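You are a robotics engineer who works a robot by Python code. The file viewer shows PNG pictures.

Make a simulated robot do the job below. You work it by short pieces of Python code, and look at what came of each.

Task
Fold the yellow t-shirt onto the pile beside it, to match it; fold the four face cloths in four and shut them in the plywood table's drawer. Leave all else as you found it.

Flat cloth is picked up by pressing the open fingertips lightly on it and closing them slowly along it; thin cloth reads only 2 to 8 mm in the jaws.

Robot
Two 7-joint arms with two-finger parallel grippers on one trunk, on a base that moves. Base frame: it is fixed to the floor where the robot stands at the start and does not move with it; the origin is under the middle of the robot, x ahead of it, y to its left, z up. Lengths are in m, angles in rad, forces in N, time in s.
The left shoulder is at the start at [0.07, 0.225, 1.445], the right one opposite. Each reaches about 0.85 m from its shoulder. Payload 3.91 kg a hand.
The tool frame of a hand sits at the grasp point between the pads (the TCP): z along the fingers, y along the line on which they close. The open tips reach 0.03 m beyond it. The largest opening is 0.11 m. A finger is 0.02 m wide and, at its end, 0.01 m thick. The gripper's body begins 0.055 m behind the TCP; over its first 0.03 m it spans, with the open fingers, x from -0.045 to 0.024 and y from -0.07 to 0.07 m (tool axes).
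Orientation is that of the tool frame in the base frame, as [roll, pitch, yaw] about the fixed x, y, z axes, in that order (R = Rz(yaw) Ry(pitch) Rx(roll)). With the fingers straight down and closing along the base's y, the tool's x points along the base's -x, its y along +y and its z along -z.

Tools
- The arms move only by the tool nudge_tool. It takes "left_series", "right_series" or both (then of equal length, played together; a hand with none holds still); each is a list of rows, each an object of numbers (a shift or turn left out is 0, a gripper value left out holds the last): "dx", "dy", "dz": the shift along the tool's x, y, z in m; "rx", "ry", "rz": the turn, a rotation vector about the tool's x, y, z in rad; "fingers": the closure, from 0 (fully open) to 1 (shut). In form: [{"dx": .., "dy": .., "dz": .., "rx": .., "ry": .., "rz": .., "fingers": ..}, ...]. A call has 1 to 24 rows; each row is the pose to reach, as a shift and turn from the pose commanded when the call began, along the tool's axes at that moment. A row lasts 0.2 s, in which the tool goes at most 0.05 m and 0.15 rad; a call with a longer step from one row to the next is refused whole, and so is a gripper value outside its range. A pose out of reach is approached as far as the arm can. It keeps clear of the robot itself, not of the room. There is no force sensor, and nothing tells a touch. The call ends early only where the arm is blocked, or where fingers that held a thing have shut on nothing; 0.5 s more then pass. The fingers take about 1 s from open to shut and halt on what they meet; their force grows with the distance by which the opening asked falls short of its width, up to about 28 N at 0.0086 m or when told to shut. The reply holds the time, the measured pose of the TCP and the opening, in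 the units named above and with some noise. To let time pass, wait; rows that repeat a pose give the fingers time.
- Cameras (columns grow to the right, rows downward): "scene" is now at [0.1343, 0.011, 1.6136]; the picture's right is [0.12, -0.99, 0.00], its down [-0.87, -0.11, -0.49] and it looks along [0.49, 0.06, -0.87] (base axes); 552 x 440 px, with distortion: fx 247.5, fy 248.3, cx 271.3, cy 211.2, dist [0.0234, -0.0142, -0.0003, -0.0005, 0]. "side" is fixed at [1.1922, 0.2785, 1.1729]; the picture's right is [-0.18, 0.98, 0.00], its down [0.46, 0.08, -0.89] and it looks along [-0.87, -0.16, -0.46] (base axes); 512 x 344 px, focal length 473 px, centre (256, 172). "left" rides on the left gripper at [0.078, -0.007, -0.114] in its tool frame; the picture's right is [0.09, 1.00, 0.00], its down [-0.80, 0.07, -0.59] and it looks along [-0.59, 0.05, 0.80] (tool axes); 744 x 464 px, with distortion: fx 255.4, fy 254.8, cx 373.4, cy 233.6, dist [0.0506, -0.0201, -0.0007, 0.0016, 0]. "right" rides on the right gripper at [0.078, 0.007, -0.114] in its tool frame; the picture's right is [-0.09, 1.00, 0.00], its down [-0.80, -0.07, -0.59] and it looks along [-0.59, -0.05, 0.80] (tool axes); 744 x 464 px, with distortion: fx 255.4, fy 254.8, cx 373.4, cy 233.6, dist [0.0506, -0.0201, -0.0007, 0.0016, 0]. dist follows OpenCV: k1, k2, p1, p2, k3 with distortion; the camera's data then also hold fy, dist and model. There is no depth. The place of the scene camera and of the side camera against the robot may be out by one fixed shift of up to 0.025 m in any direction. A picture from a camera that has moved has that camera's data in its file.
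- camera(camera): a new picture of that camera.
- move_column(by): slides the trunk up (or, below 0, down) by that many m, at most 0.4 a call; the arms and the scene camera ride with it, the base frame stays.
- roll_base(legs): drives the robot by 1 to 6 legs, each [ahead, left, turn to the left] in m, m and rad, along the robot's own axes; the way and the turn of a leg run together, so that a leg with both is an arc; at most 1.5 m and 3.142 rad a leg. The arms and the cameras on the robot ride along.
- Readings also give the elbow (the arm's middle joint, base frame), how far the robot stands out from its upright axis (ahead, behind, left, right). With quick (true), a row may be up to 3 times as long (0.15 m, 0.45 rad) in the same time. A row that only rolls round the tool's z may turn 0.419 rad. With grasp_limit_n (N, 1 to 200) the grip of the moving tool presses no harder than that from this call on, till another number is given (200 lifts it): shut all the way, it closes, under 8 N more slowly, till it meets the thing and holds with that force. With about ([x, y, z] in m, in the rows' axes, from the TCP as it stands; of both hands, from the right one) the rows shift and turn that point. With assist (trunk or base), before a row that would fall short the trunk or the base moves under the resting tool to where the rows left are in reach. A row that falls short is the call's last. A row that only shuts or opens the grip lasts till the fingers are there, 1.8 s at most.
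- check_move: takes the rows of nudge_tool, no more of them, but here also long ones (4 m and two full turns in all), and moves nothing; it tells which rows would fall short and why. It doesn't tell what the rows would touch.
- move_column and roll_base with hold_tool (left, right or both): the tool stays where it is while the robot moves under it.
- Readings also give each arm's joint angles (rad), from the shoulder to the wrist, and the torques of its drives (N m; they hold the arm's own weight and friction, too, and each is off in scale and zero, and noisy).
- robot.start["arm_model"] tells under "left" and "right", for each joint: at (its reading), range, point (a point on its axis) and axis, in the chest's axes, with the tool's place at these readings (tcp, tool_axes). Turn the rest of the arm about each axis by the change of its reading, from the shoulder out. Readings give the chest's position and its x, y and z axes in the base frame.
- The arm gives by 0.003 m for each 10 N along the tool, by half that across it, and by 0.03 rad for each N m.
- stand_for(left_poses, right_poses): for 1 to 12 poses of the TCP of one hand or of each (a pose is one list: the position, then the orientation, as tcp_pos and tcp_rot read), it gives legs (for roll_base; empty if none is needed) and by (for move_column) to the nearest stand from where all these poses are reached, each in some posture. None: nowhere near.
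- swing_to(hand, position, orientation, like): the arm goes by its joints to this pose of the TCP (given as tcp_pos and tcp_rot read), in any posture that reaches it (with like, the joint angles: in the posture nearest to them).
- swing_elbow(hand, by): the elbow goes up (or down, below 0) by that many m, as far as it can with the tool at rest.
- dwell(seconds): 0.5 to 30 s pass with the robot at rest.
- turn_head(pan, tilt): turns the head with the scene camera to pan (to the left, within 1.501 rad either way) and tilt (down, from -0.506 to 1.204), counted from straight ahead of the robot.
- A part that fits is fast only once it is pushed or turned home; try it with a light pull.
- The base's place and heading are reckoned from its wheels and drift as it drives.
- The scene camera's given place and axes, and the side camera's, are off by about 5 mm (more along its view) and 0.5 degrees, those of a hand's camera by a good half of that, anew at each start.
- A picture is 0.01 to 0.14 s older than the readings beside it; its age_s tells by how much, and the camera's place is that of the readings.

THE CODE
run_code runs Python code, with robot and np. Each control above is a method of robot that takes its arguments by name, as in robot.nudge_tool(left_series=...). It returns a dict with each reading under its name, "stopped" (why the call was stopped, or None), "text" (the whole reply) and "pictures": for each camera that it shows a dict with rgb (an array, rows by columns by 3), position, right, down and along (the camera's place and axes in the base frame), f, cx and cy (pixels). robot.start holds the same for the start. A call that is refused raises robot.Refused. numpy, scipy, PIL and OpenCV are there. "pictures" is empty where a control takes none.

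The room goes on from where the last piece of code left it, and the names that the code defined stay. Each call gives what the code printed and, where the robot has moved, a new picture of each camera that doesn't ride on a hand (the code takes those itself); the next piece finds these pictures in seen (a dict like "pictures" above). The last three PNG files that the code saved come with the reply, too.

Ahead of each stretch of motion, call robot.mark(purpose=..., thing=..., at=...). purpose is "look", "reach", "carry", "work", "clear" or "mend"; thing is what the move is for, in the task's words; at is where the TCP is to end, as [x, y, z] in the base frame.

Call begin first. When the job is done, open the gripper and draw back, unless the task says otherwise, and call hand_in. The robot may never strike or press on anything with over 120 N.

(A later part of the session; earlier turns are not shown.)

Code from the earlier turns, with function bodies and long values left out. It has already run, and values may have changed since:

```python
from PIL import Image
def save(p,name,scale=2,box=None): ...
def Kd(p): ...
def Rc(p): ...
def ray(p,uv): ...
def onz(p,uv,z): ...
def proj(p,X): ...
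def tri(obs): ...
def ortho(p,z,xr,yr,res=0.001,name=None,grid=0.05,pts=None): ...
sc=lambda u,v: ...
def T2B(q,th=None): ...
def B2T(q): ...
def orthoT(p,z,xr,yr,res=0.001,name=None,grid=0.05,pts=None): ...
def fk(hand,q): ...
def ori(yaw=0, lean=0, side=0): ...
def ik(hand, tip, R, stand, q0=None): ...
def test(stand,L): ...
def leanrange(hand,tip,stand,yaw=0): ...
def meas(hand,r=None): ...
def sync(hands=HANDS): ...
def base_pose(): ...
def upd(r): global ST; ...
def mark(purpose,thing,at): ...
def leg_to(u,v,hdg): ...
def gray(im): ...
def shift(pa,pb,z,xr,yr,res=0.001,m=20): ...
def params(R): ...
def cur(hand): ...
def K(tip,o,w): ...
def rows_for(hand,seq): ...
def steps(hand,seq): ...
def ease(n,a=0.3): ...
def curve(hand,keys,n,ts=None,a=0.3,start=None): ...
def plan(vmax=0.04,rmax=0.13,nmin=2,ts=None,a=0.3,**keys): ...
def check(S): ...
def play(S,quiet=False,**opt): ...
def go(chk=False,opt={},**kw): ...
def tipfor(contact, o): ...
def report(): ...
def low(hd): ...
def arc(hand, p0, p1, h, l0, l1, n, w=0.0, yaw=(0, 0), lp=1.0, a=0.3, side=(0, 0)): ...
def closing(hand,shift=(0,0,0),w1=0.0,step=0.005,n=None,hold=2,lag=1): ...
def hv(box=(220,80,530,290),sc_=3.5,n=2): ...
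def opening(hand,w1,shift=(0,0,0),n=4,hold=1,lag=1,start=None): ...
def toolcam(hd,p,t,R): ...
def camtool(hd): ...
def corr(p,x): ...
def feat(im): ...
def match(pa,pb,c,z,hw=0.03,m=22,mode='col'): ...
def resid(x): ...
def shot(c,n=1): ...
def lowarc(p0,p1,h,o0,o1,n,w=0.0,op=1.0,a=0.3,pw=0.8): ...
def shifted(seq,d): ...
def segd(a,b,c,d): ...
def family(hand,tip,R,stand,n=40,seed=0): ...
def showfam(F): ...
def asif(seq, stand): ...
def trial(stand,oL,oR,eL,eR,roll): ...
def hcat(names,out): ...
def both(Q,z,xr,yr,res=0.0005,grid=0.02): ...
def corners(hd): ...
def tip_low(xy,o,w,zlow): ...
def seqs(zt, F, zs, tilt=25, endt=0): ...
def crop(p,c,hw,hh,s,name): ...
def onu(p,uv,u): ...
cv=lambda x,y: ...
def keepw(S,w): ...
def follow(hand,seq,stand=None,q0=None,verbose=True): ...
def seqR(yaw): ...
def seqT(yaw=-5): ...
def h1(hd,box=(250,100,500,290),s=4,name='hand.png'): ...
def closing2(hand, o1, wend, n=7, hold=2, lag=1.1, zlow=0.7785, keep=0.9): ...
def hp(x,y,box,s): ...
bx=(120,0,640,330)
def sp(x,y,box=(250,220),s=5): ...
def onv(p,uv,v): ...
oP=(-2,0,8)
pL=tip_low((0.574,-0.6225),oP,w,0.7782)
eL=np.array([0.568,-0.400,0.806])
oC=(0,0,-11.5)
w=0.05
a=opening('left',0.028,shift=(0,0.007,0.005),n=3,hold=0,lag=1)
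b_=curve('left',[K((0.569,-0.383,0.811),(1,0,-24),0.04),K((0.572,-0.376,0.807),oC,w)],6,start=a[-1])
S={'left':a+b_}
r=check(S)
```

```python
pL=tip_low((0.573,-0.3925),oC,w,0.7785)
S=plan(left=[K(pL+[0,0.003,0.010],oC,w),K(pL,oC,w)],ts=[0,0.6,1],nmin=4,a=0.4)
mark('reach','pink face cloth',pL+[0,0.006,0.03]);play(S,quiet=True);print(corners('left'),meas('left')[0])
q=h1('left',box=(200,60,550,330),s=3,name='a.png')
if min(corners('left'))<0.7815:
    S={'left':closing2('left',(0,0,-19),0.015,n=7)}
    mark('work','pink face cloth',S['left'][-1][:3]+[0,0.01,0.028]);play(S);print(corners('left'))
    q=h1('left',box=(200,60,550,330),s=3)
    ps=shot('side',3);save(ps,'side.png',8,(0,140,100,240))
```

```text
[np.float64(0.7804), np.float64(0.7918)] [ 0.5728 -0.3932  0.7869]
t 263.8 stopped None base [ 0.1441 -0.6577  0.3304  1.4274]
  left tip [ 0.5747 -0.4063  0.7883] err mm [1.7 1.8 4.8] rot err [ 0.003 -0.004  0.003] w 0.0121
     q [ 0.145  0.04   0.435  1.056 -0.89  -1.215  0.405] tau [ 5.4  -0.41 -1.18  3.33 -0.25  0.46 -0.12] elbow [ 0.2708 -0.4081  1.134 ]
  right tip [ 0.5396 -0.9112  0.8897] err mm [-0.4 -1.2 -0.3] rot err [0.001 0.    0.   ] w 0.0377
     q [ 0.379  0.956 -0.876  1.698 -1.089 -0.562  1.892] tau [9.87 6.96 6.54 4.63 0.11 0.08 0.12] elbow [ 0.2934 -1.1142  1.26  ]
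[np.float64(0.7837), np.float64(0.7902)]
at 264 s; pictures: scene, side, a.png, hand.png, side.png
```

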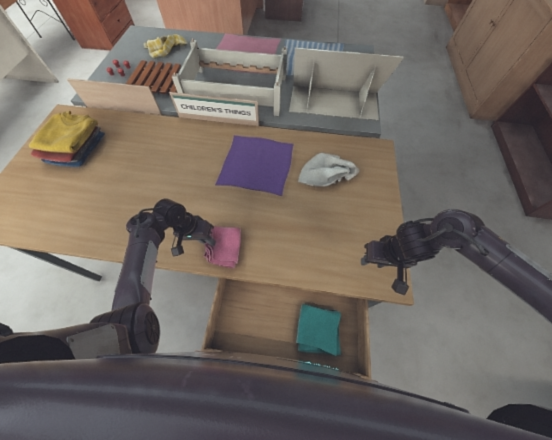

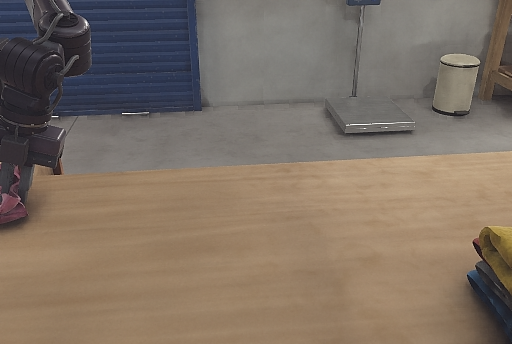

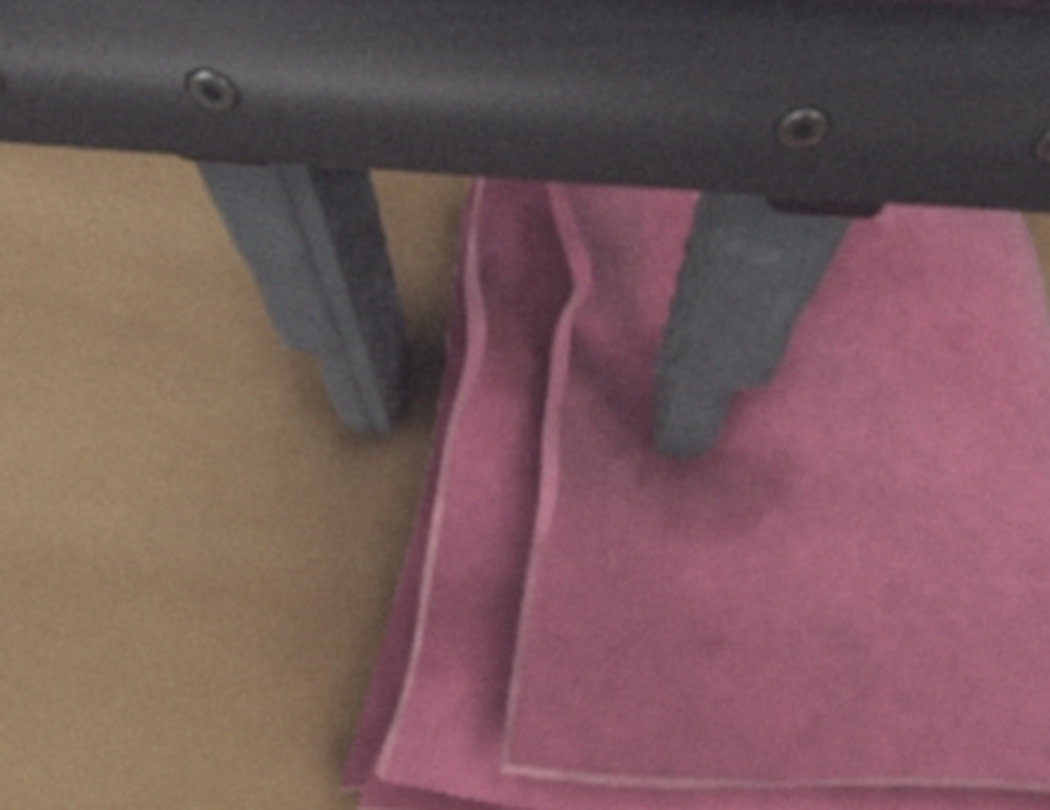

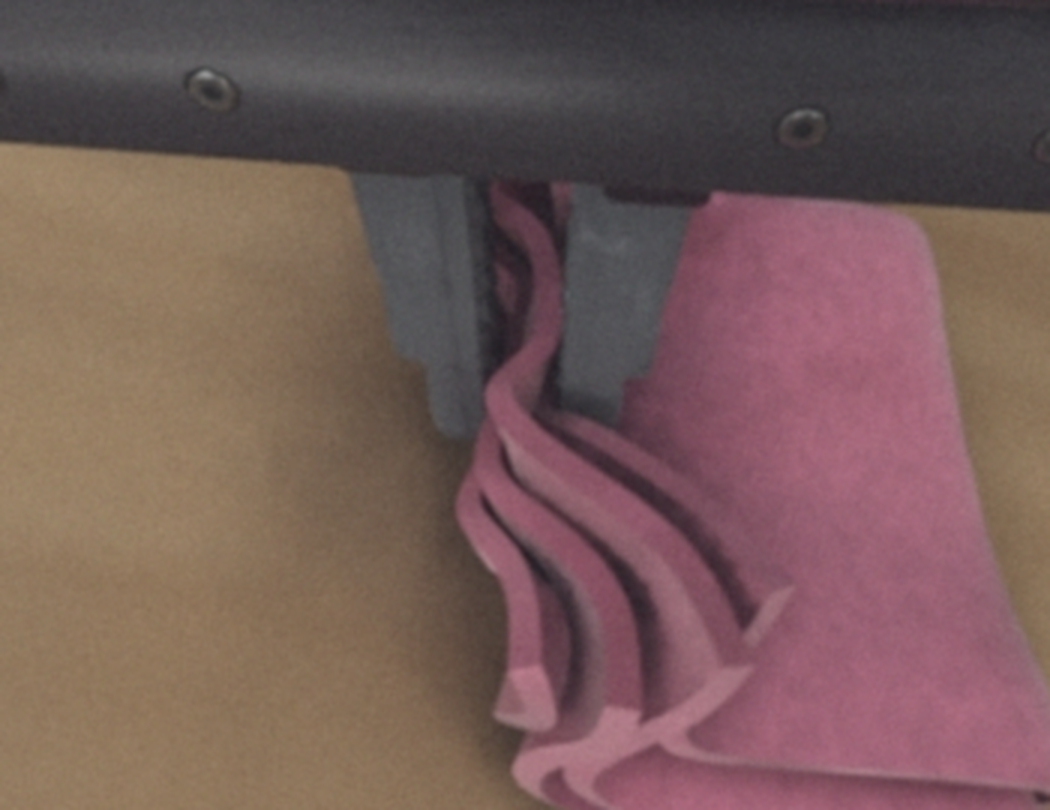

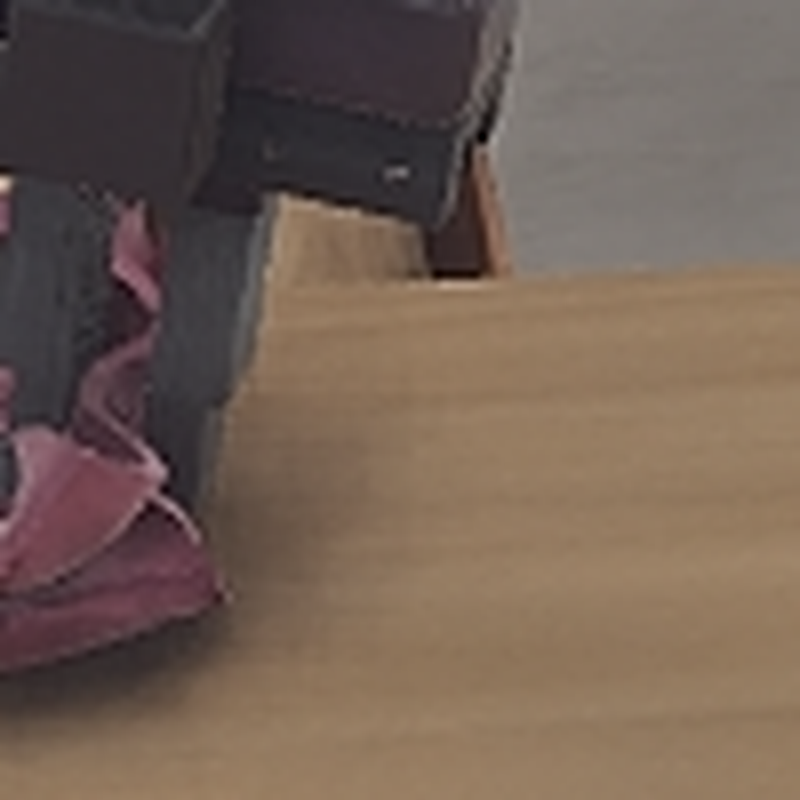

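```python
keys=[K((0.568,-0.44,0.865),(0,0,-19),0),K((0.52,-0.49,0.918),(0,0,-19),0),K((0.41,-0.575,0.915),(0,0,-18),0),K((0.372,-0.62,0.865),(0,0,-17),0)]
S=plan(left=keys,vmax=0.032);print(len(S['left']))
k2=[K((0.372,-0.64,0.765),(0,0,-16),0),K((0.372,-0.594,0.727),(0,0,-16),0),K((0.372,-0.559,0.684),(0,0,-16),0)]
r=check({'left':S['left']+k2})
if 'every row' in r['text']:
    mark('carry','pink face cloth',(0.372,-0.55,0.713));play(S)
    q=h1('left',box=(120,0,640,330),s=2.2,name='a.png')
    p=shot('scene',3);save(p,'scene.png',5,(150,240,360,390))
```

```text
18
check: every row is in reach
t 270.0 stopped None base [ 0.1441 -0.6577  0.3304  1.427 ]
  left tip [ 0.3718 -0.6219  0.8651] err mm [-0.2 -1.9  0.1] rot err [ 0.002 -0.004  0.001] w 0.0094
     q [ 0.126  0.668 -1.084  1.906 -0.826 -0.852  1.981] tau [ 4.77  1.14  3.74  7.11  0.    0.55 -0.07] elbow [ 0.2499 -0.256   1.184 ]
  right tip [ 0.5398 -0.9115  0.8897] err mm [-0.2 -1.5 -0.3] rot err [0.001 0.    0.   ] w 0.0377
     q [ 0.379  0.956 -0.876  1.7   -1.091 -0.564  1.894] tau [ 9.9   7.6   6.66  4.7  -0.01  0.05  0.14] elbow [ 0.2934 -1.1142  1.26  ]
at 271 s; pictures: scene, side, a.png, scene.png
```

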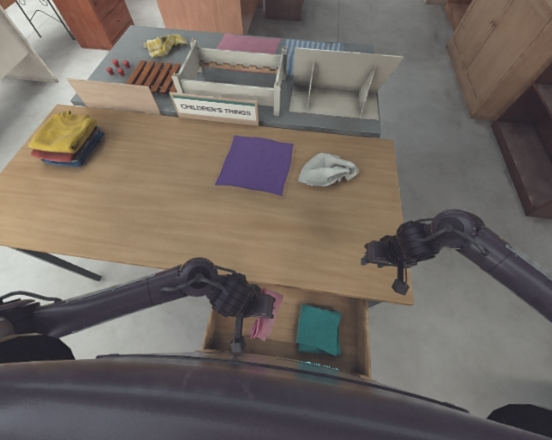

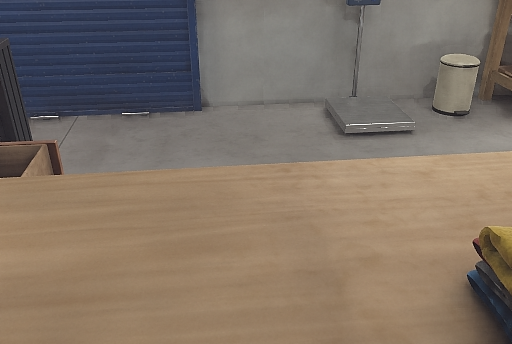

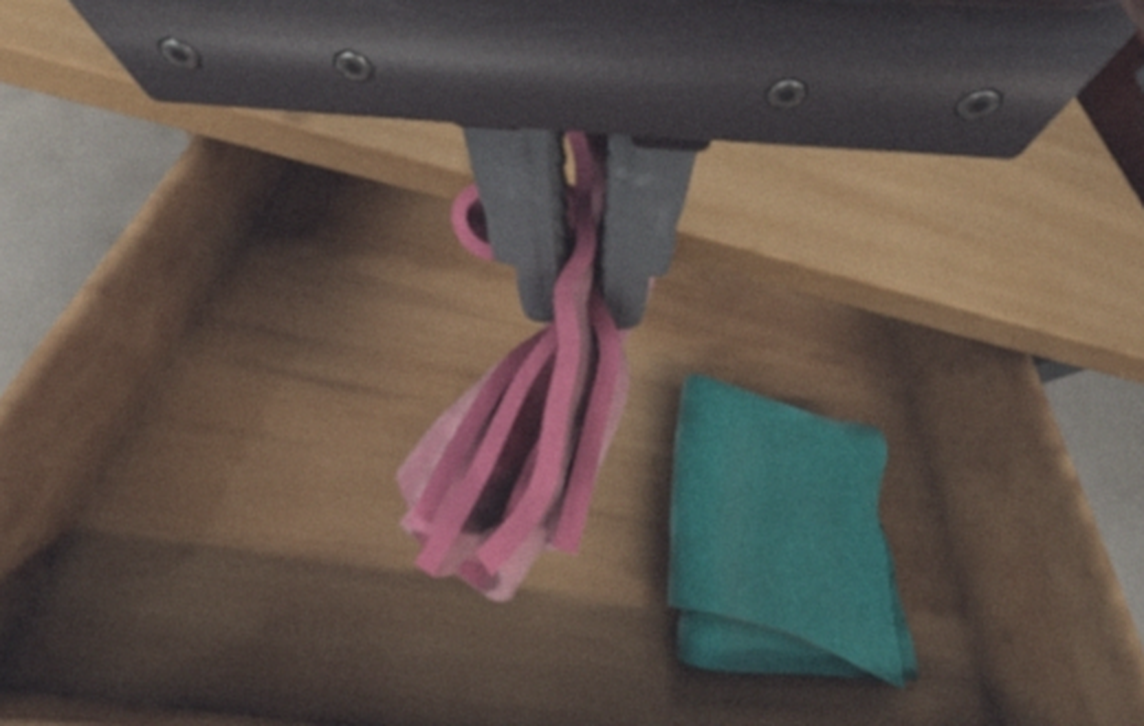

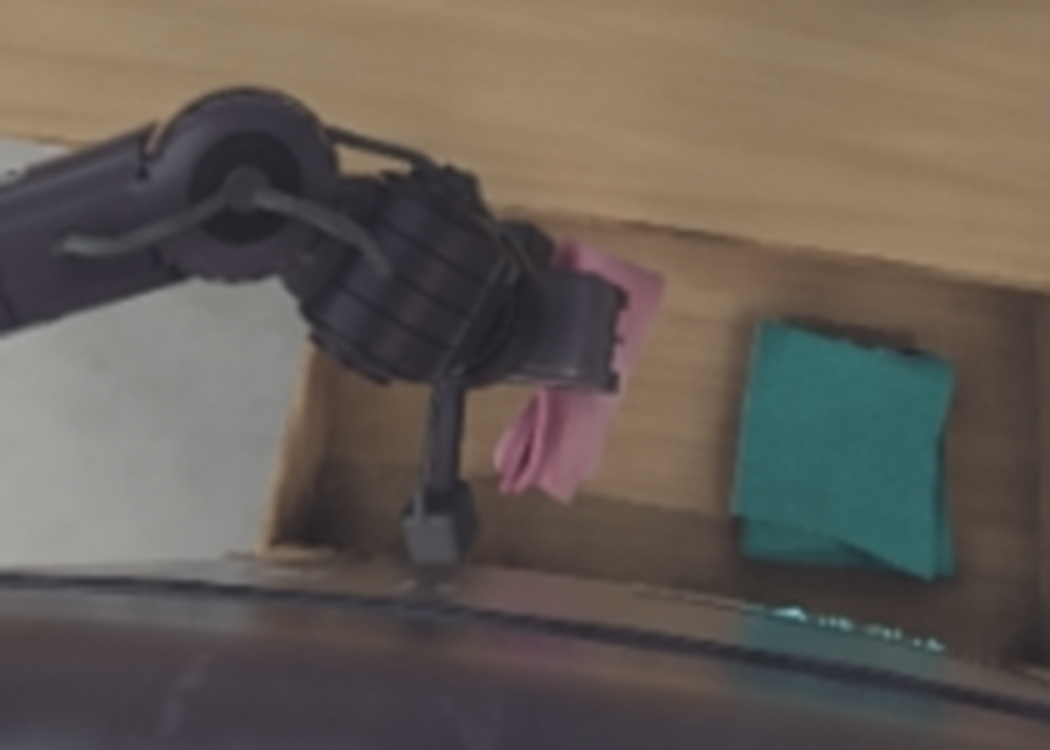

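```python
X,e=tri([(q,hp(502,598,bx,2.2)),(p,sp(568,502,(150,240)))]);print(B2T(X),e)
for z in (X[2],0.77): print(B2T(onz(p,np.array(sp(665,275,(150,240))),z)),B2T(onz(p,np.array(sp(598,470,(150,240))),z)))
```

```text
[ 0.3066 -0.6277  0.779 ] [array([-0. ,  0.4]), array([-0. ,  0.1])]
[ 0.4395 -0.67    0.779 ] [ 0.3255 -0.6427  0.779 ]
[ 0.4412 -0.6702  0.77  ] [ 0.3259 -0.6426  0.77  ]
at 271 s; pictures: none, as the robot has not moved
```

```python
k2=[K((0.372,-0.632,0.757),(0,0,-16),0),K((0.372,-0.592,0.724),(0,0,-16),0),K((0.372,-0.555,0.683),(0,0,-16),0)]
S=plan(left=k2,vmax=0.028,ts=[0,0.4,0.7,1],nmin=12);r=check(S)
if 'every row' in r['text']:
    mark('carry','pink face cloth',(0.372,-0.547,0.713));play(S)
    q=h1('left',box=(120,0,640,330),s=2.2,name='a.png')
    p=shot('scene',3);save(p,'scene.png',5,(150,240,360,390))
```

```text
check: every row is in reach
t 274.8 stopped None base [ 0.1441 -0.6577  0.3304  1.4269]
  left tip [ 0.372  -0.5568  0.6831] err mm [-0.  -1.8  0.1] rot err [0.002 0.003 0.003] w 0.0091
     q [ 0.14   0.532 -1.241  1.225 -0.412 -0.44   1.552] tau [ 4.54  2.07  2.76  4.62 -0.11  0.39 -0.13] elbow [ 0.2537 -0.2925  1.163 ]
  right tip [ 0.5398 -0.9113  0.8898] err mm [-0.2 -1.3 -0.2] rot err [0.001 0.    0.   ] w 0.0377
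     q [ 0.379  0.958 -0.876  1.702 -1.091 -0.564  1.895] tau [9.94 7.14 6.69 4.7  0.03 0.06 0.1 ] elbow [ 0.2934 -1.1142  1.26  ]
at 276 s; pictures: scene, side, a.png, scene.png
```

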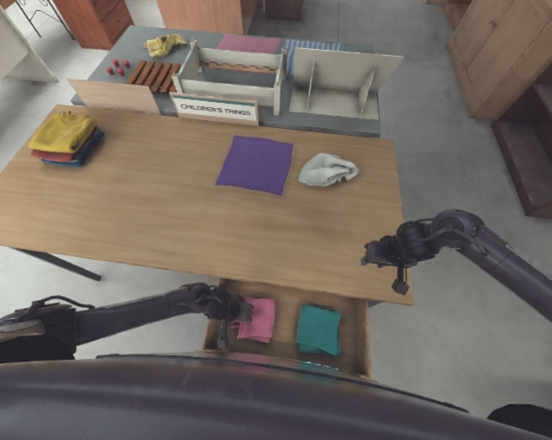

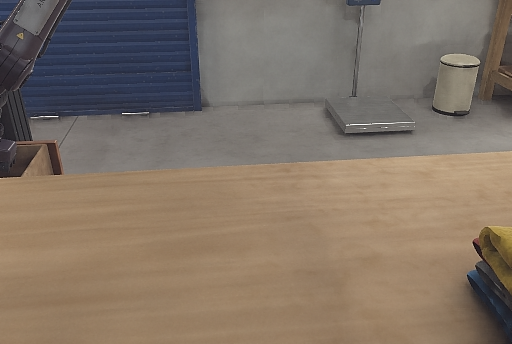

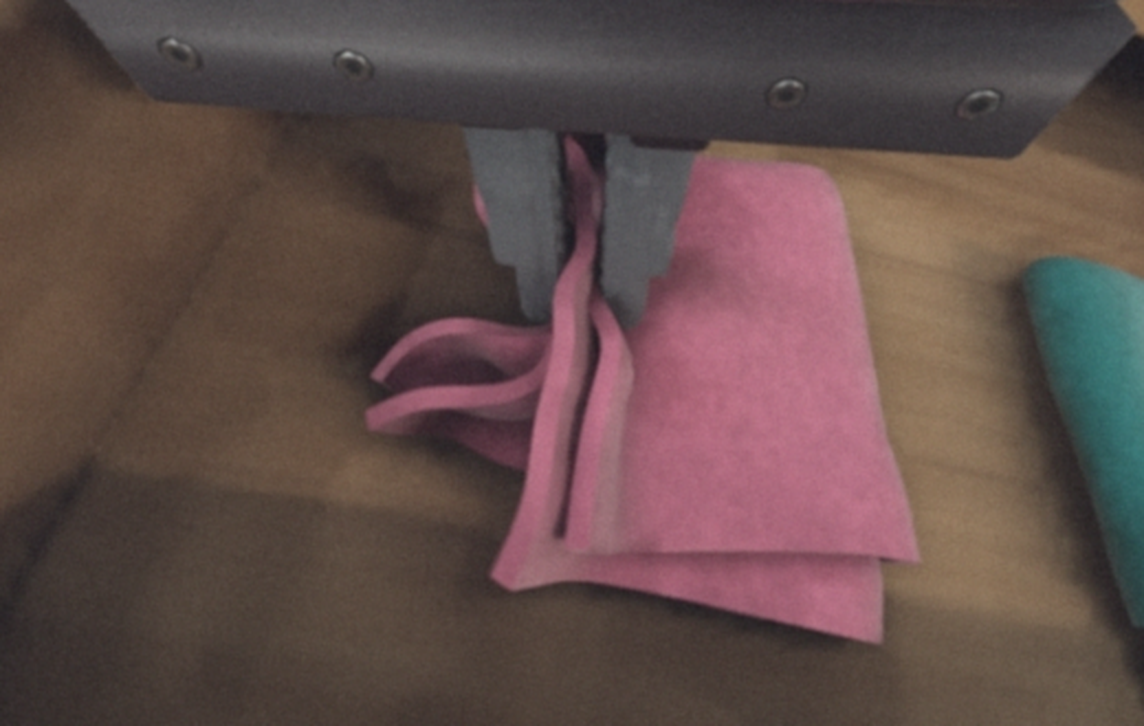

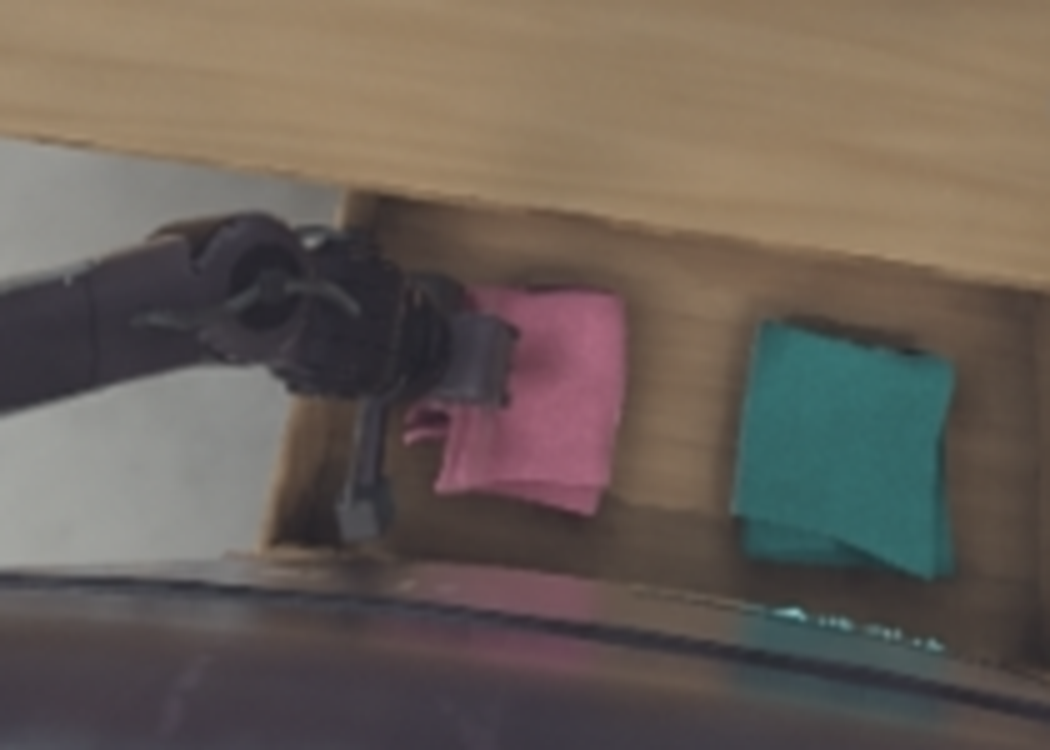

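```python
for nm,a,b in [('low1',(374,378),(408,418)),('low2',(368,424),(408,440)),('3rd',(500,585),(438,490)),('top',(572,548),(458,482)),('fold out',(918,560),(610,484)),('fold in',(882,640),(594,514))]:
    X,e=tri([(q,hp(*a,bx,2.2)),(p,sp(*b,(150,240)))]);print(nm,B2T(X),e,B2T(onz(q,np.array(hp(*a,bx,2.2)),0.664)))
q=h1('left',box=(280,40,500,240),s=5,name='a.png')
orthoT(q,0.662,(0.27,0.48),(-0.70,-0.46),0.0003,'o_left.png',0.02)
```

```text
low1 [ 0.3459 -0.5087  0.6622] [array([0.4, 0.2]), array([0.1, 0. ])] [ 0.3453 -0.5091  0.664 ]
low2 [ 0.3322 -0.5125  0.6727] [array([-0.7, -0.4]), array([-0.1, -0.1])] [ 0.3344 -0.5113  0.664 ]
3rd [ 0.3045 -0.5428  0.7066] [array([-0.1,  1.1]), array([-0. ,  0.1])] [ 0.3061 -0.5493  0.664 ]
top [ 0.3108 -0.5544  0.7053] [array([0. , 0.3]), array([-0.,  0.])] [ 0.315 -0.565  0.664]
fold out [ 0.323  -0.6506  0.6771] [array([0.2, 0.7]), array([-0. ,  0.1])] [ 0.3249 -0.6625  0.664 ]
fold in [ 0.3054 -0.6424  0.6691] [array([-0.1, -0.8]), array([ 0. , -0.1])] [ 0.306  -0.6465  0.664 ]
at 278 s; pictures: a.png, o_left.png
```

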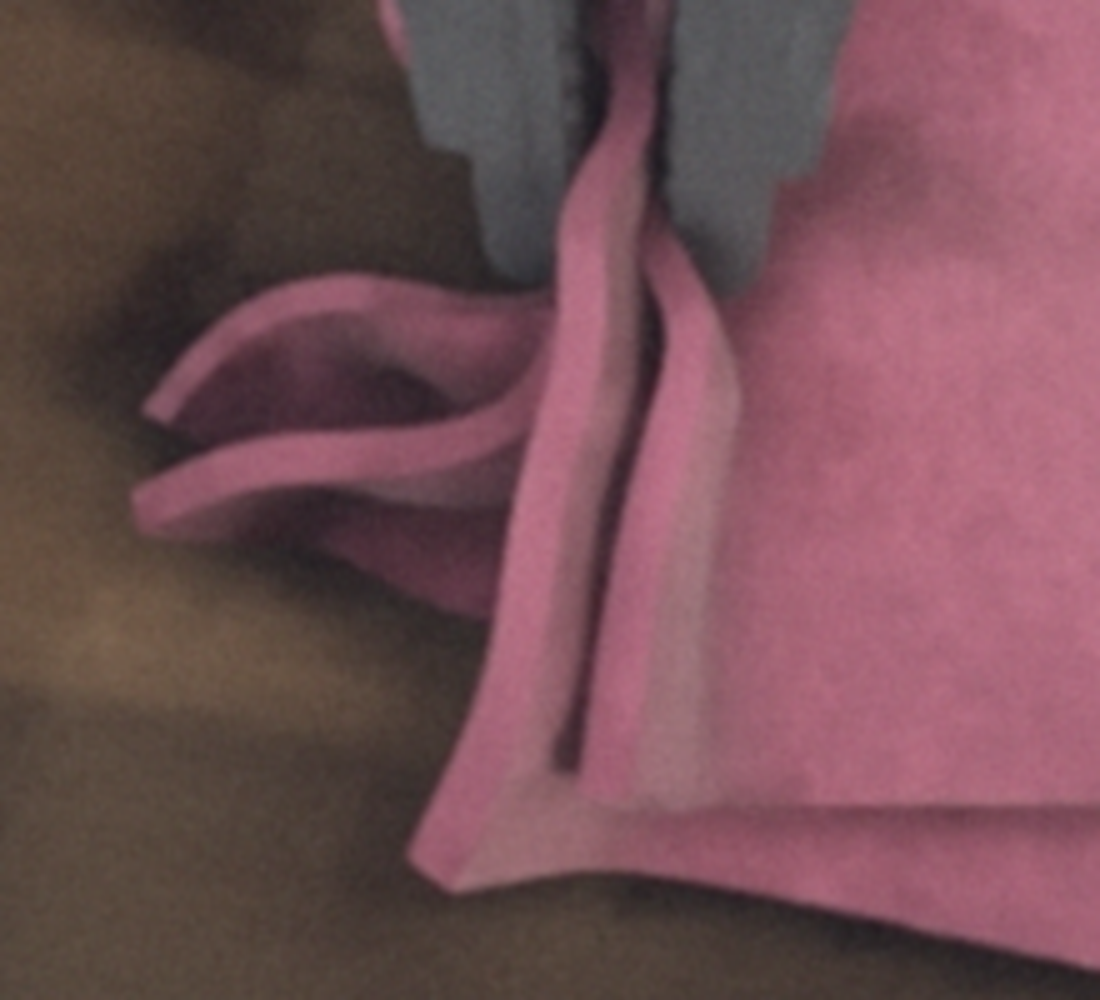

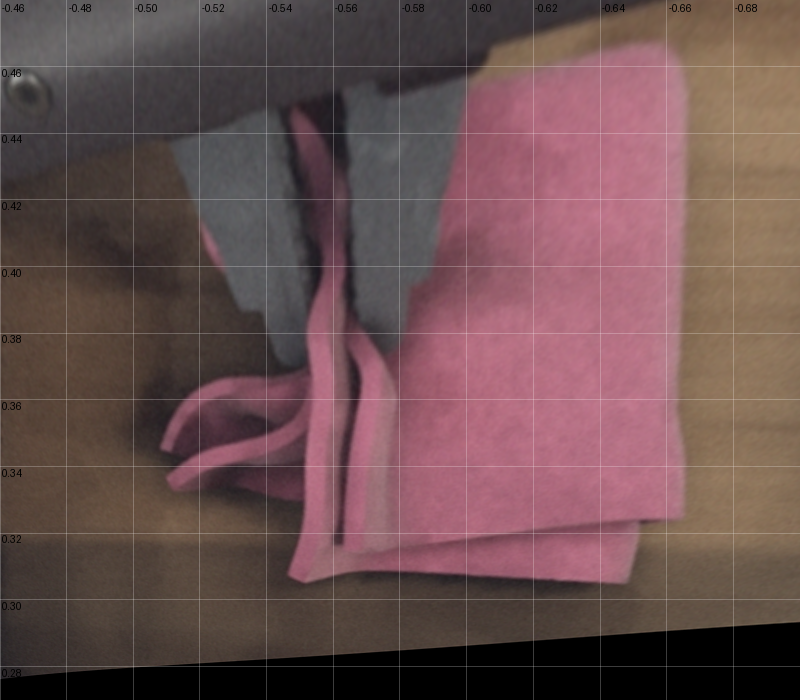

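```python
mark('clear','pink face cloth',(0.372,-0.53,0.755))
a=opening('left',0.042,shift=(0,0.008,0.006),n=4,hold=0,lag=1)
for k in a: k[6]=max(k[6],0.015)
b_=curve('left',[K((0.372,-0.538,0.70),(0,0,-12),0.042),K((0.372,-0.533,0.727),(0,0,-8),0.042)],4,start=a[-1])
play({'left':a+b_})
q=h1('left',box=(120,0,640,330),s=2.2,name='a.png')
orthoT(q,0.668,(0.26,0.50),(-0.72,-0.44),0.0003,'o_left.png',0.02)
```

```text
t 281.1 stopped None base [ 0.1441 -0.6577  0.3304  1.4269]
  left tip [ 0.3717 -0.5348  0.7273] err mm [-0.3 -1.8  0.3] rot err [ 0.    -0.005  0.003] w 0.0419
     q [ 0.141  0.641 -1.236  1.471 -0.48  -0.695  1.656] tau [ 4.47  1.56  2.91  5.05 -0.06  0.39 -0.09] elbow [ 0.2518 -0.2638  1.179 ]
  right tip [ 0.5397 -0.9113  0.8898] err mm [-0.3 -1.3 -0.2] rot err [0.001 0.    0.   ] w 0.0377
     q [ 0.379  0.956 -0.876  1.702 -1.091 -0.564  1.895] tau [9.88 7.75 6.54 4.56 0.1  0.02 0.12] elbow [ 0.2934 -1.1142  1.26  ]
at 281 s; pictures: scene, side, a.png, o_left.png
```

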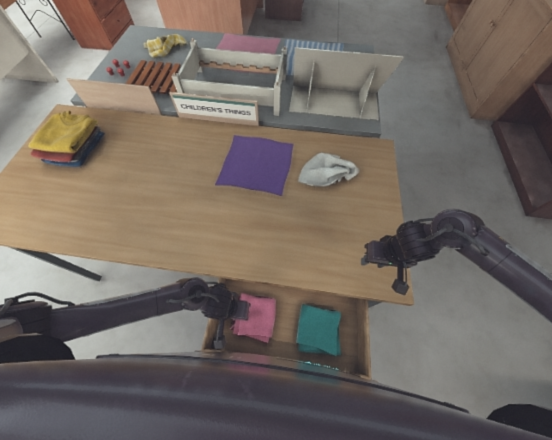

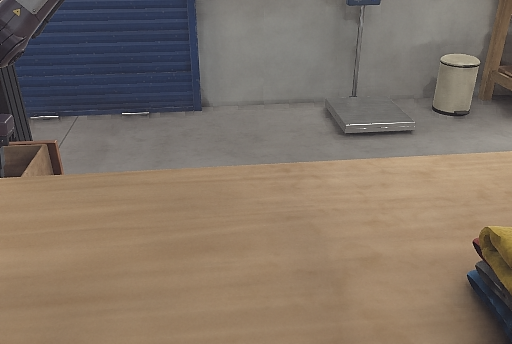

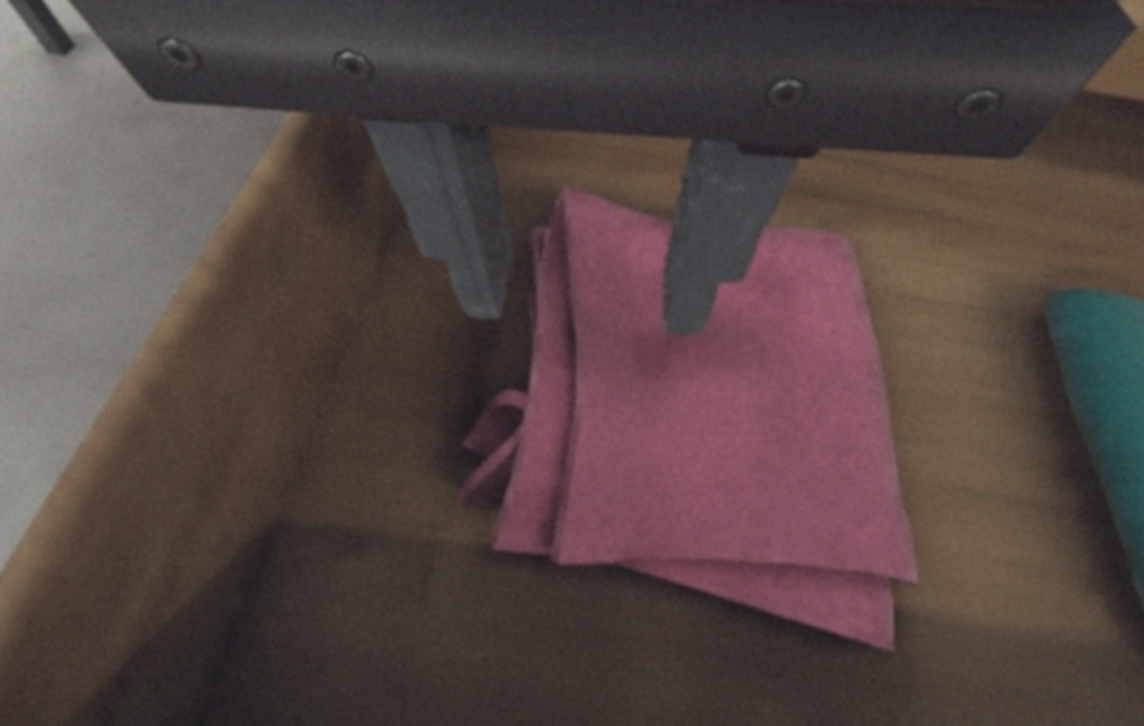

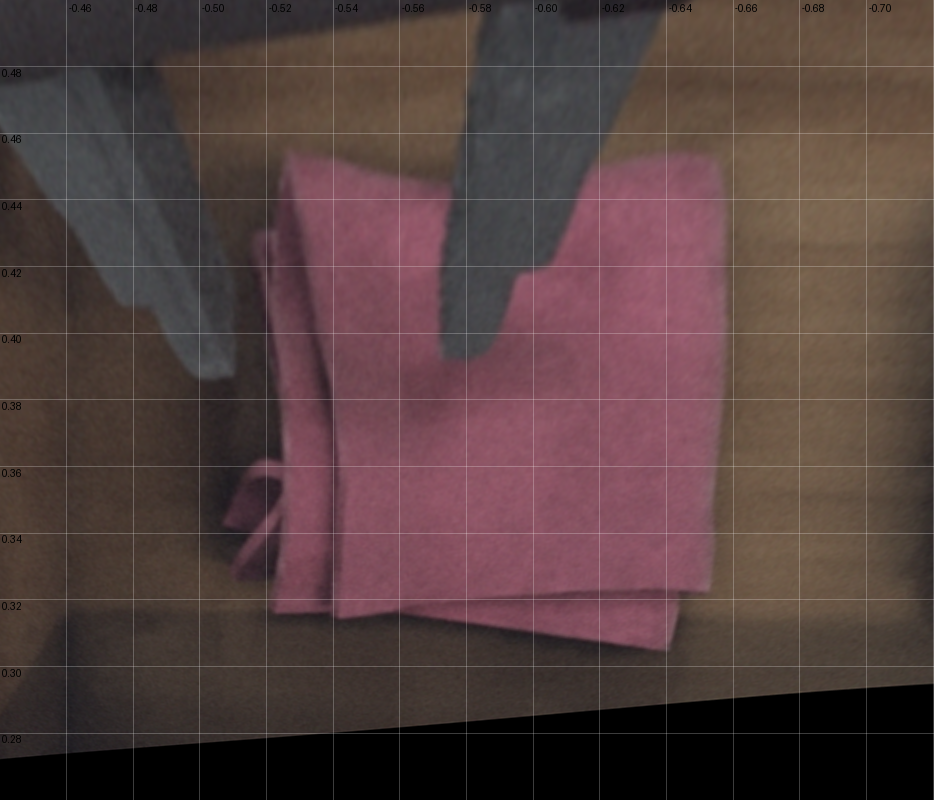

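```python
oS=(0,12,0);w=0.042
pS=tip_low((0.397,-0.570),oS,w,0.668)
S=plan(left=[K(pS+[-0.003,0.003,0.03],oS,w),K(pS,oS,w)],nmin=7,a=0.4)
r=check({'left':S['left']+[K(pS+[0.035,0,0],oS,w)]})
if 'every row' in r['text']:
    mark('mend','pink face cloth',pS+[0.028,0,0.03]);play(S);print(corners('left'))
    q=h1('left',box=(120,0,640,330),s=2.2,name='a.png')
```

```text
check: every row is in reach
t 283.0 stopped None base [ 0.1441 -0.6577  0.3304  1.4271]
  left tip [ 0.3971 -0.572   0.6717] err mm [ 0.1 -2.   1.6] rot err [ 0.    -0.002  0.003] w 0.0419
     q [ 0.19   0.38  -1.466  1.155 -0.023 -0.773  1.487] tau [ 3.6  -0.92  1.94  4.37  0.15  0.29 -0.08] elbow [ 0.2663 -0.3348  1.147 ]
  right tip [ 0.5394 -0.9117  0.8898] err mm [-0.6 -1.7 -0.2] rot err [0.001 0.    0.   ] w 0.0377
     q [ 0.379  0.956 -0.876  1.7   -1.091 -0.564  1.894] tau [10.04  6.88  6.22  3.93  0.09  0.03  0.15] elbow [ 0.2934 -1.1142  1.26  ]
[np.float64(0.6696), np.float64(0.6696)]
at 283 s; pictures: scene, side, a.png
```

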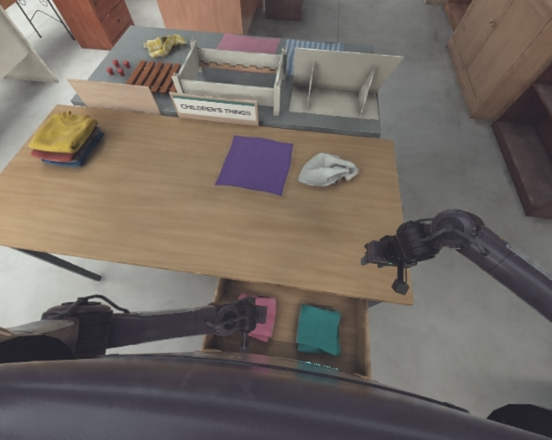

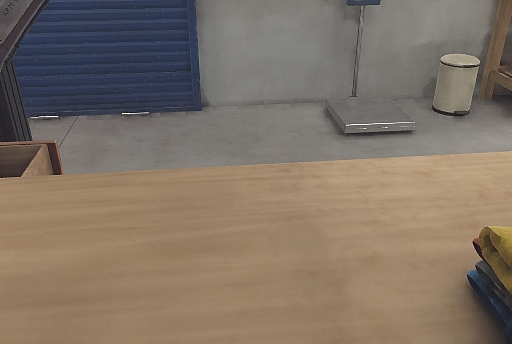

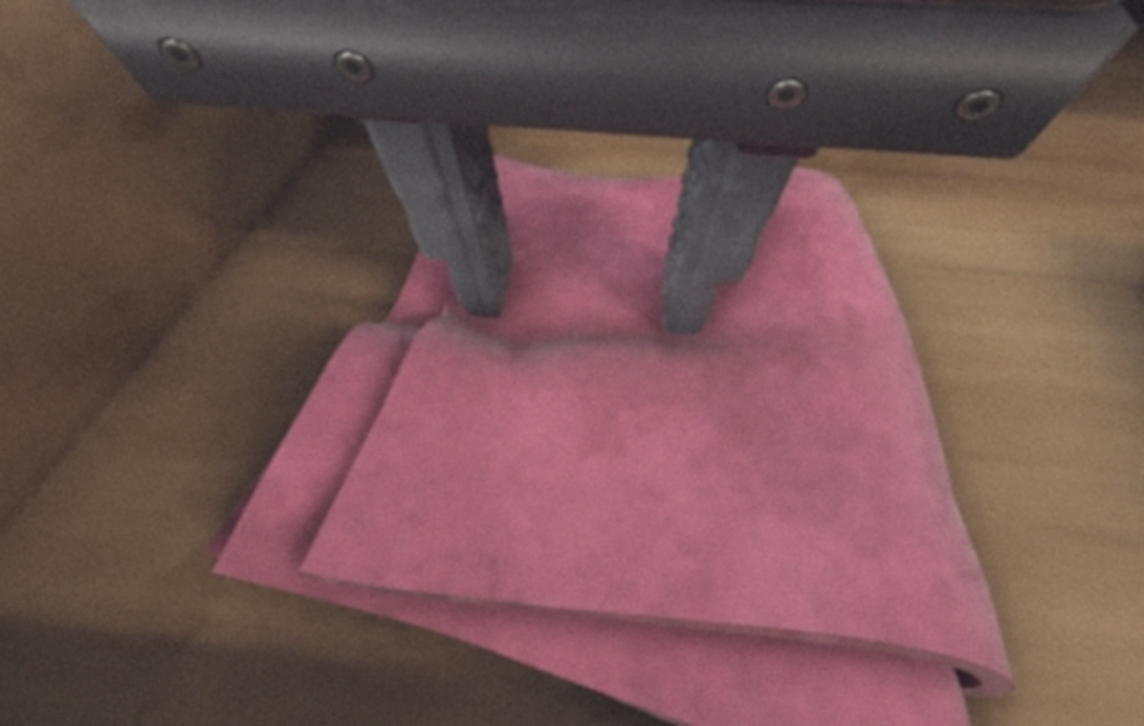

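```python
q=shot('left',4);p=shot('scene',4)
orthoT(q,0.665,(0.27,0.48),(-0.70,-0.46),0.0003,'o_left.png',0.02)
I=Image.fromarray(np.clip(q['rgb'].astype(float)*1.6,0,255).astype(np.uint8)).rotate(180).crop((170,250,400,464)).resize((1150,1070),Image.LANCZOS);I.save('a.png')
save(p,'scene.png',8,(215,280,305,360))
```

```text
at 283 s; pictures: o_left.png, a.png, scene.png
```

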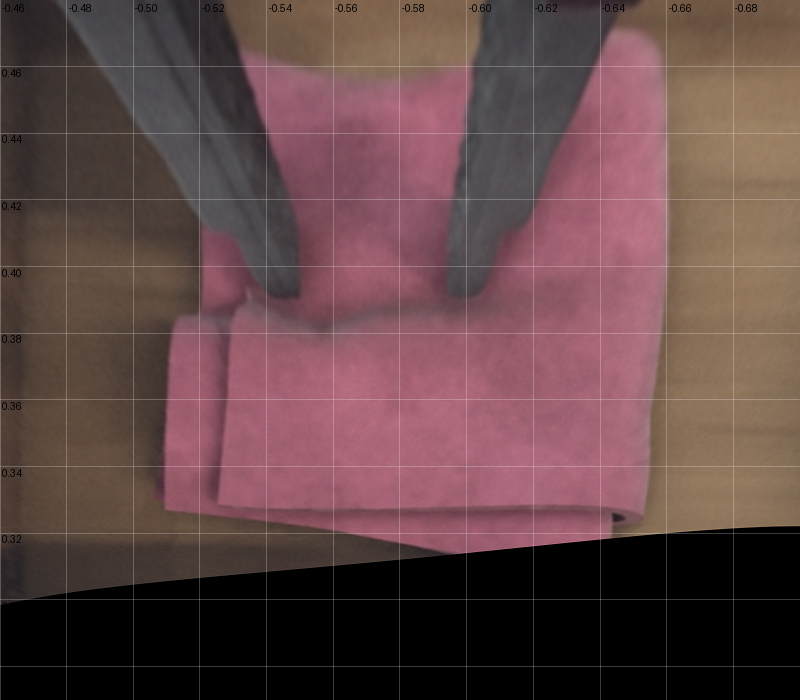

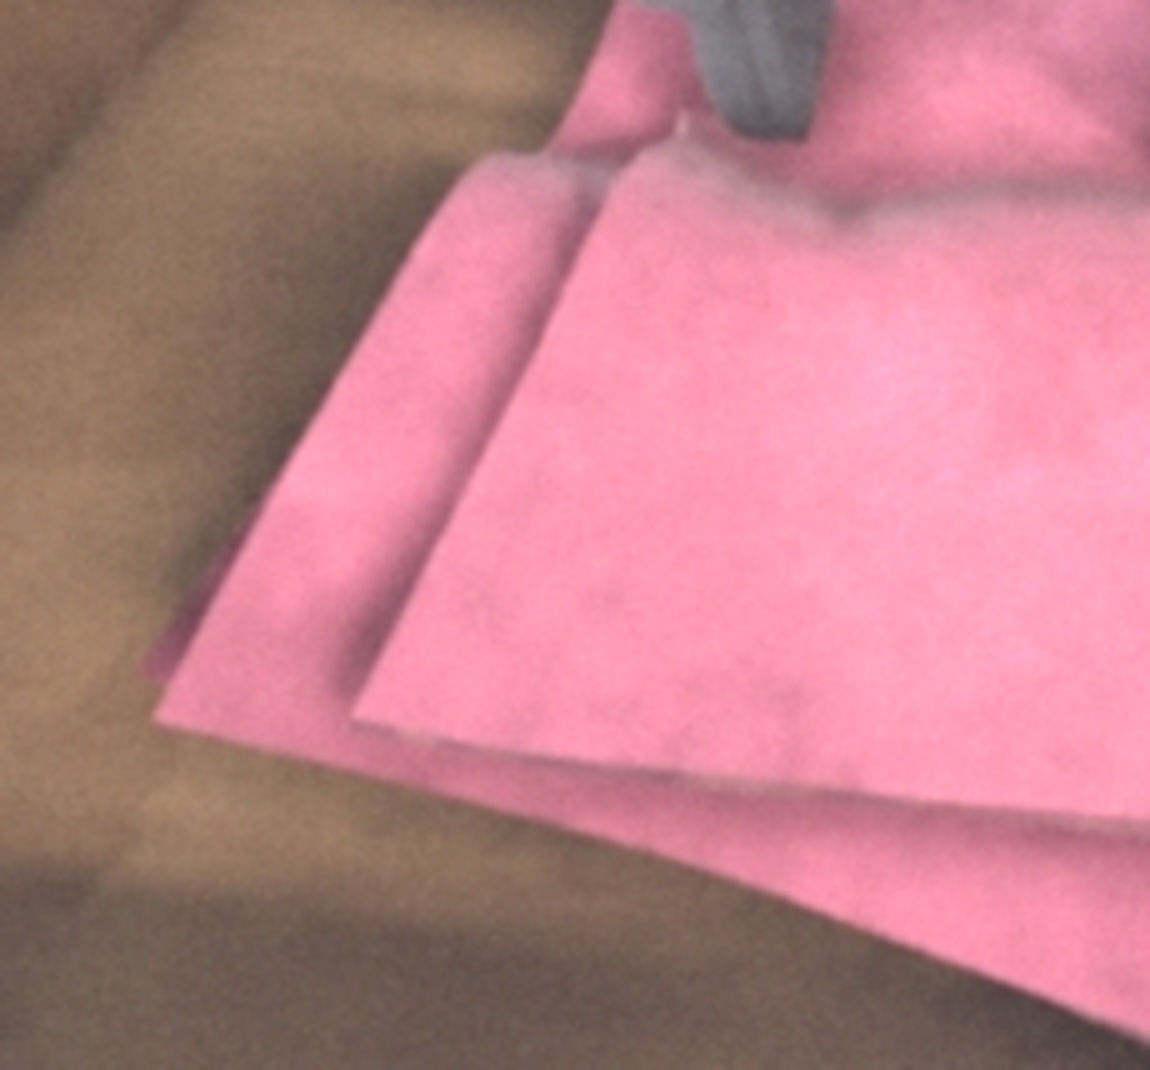

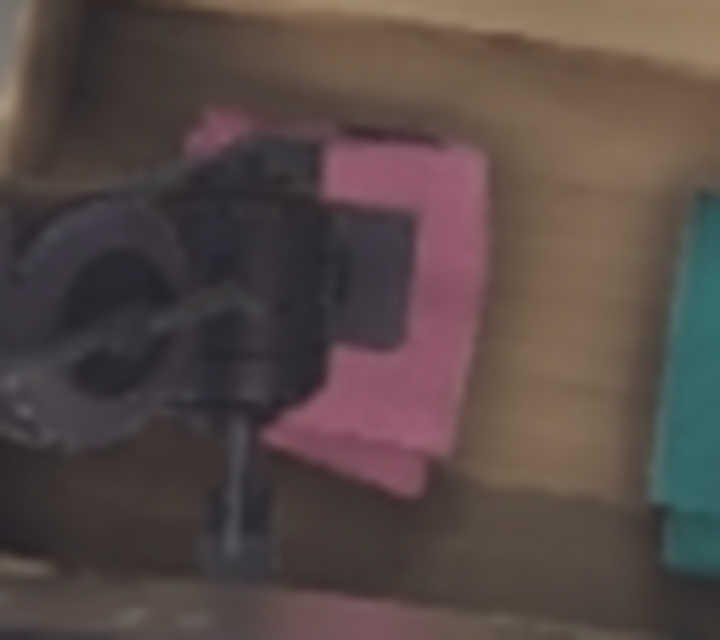

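```python
S=plan(left=[K(pS+[0.035,0,0.0003],oS,w)],nmin=6,a=0.4)
mark('mend','pink face cloth',pS+[0.028,0,0.03]);play(S);print(corners('left'))
q=h1('left',box=(120,0,640,330),s=2.2,name='a.png')
orthoT(q,0.665,(0.29,0.51),(-0.70,-0.46),0.0003,'o_left.png',0.02)
p=shot('scene',4);save(p,'scene.png',8,(215,280,305,360))
```

```text
t 284.5 stopped None base [ 0.1441 -0.6577  0.3304  1.4273]
  left tip [ 0.4306 -0.5726  0.6718] err mm [-1.4 -2.6  1.4] rot err [-0.002  0.     0.001] w 0.0419
     q [ 0.237  0.349 -1.424  1.096 -0.105 -0.749  1.503] tau [ 6.35 -0.56  2.93  3.86  0.4   0.2  -0.11] elbow [ 0.2802 -0.3441  1.148 ]
  right tip [ 0.5395 -0.9116  0.8897] err mm [-0.5 -1.6 -0.3] rot err [0.001 0.    0.   ] w 0.0377
     q [ 0.379  0.956 -0.876  1.7   -1.089 -0.564  1.894] tau [9.54 7.46 6.3  4.45 0.08 0.08 0.09] elbow [ 0.2934 -1.1142  1.26  ]
[np.float64(0.6696), np.float64(0.6697)]
at 284 s; pictures: scene, side, a.png, o_left.png, scene.png
```

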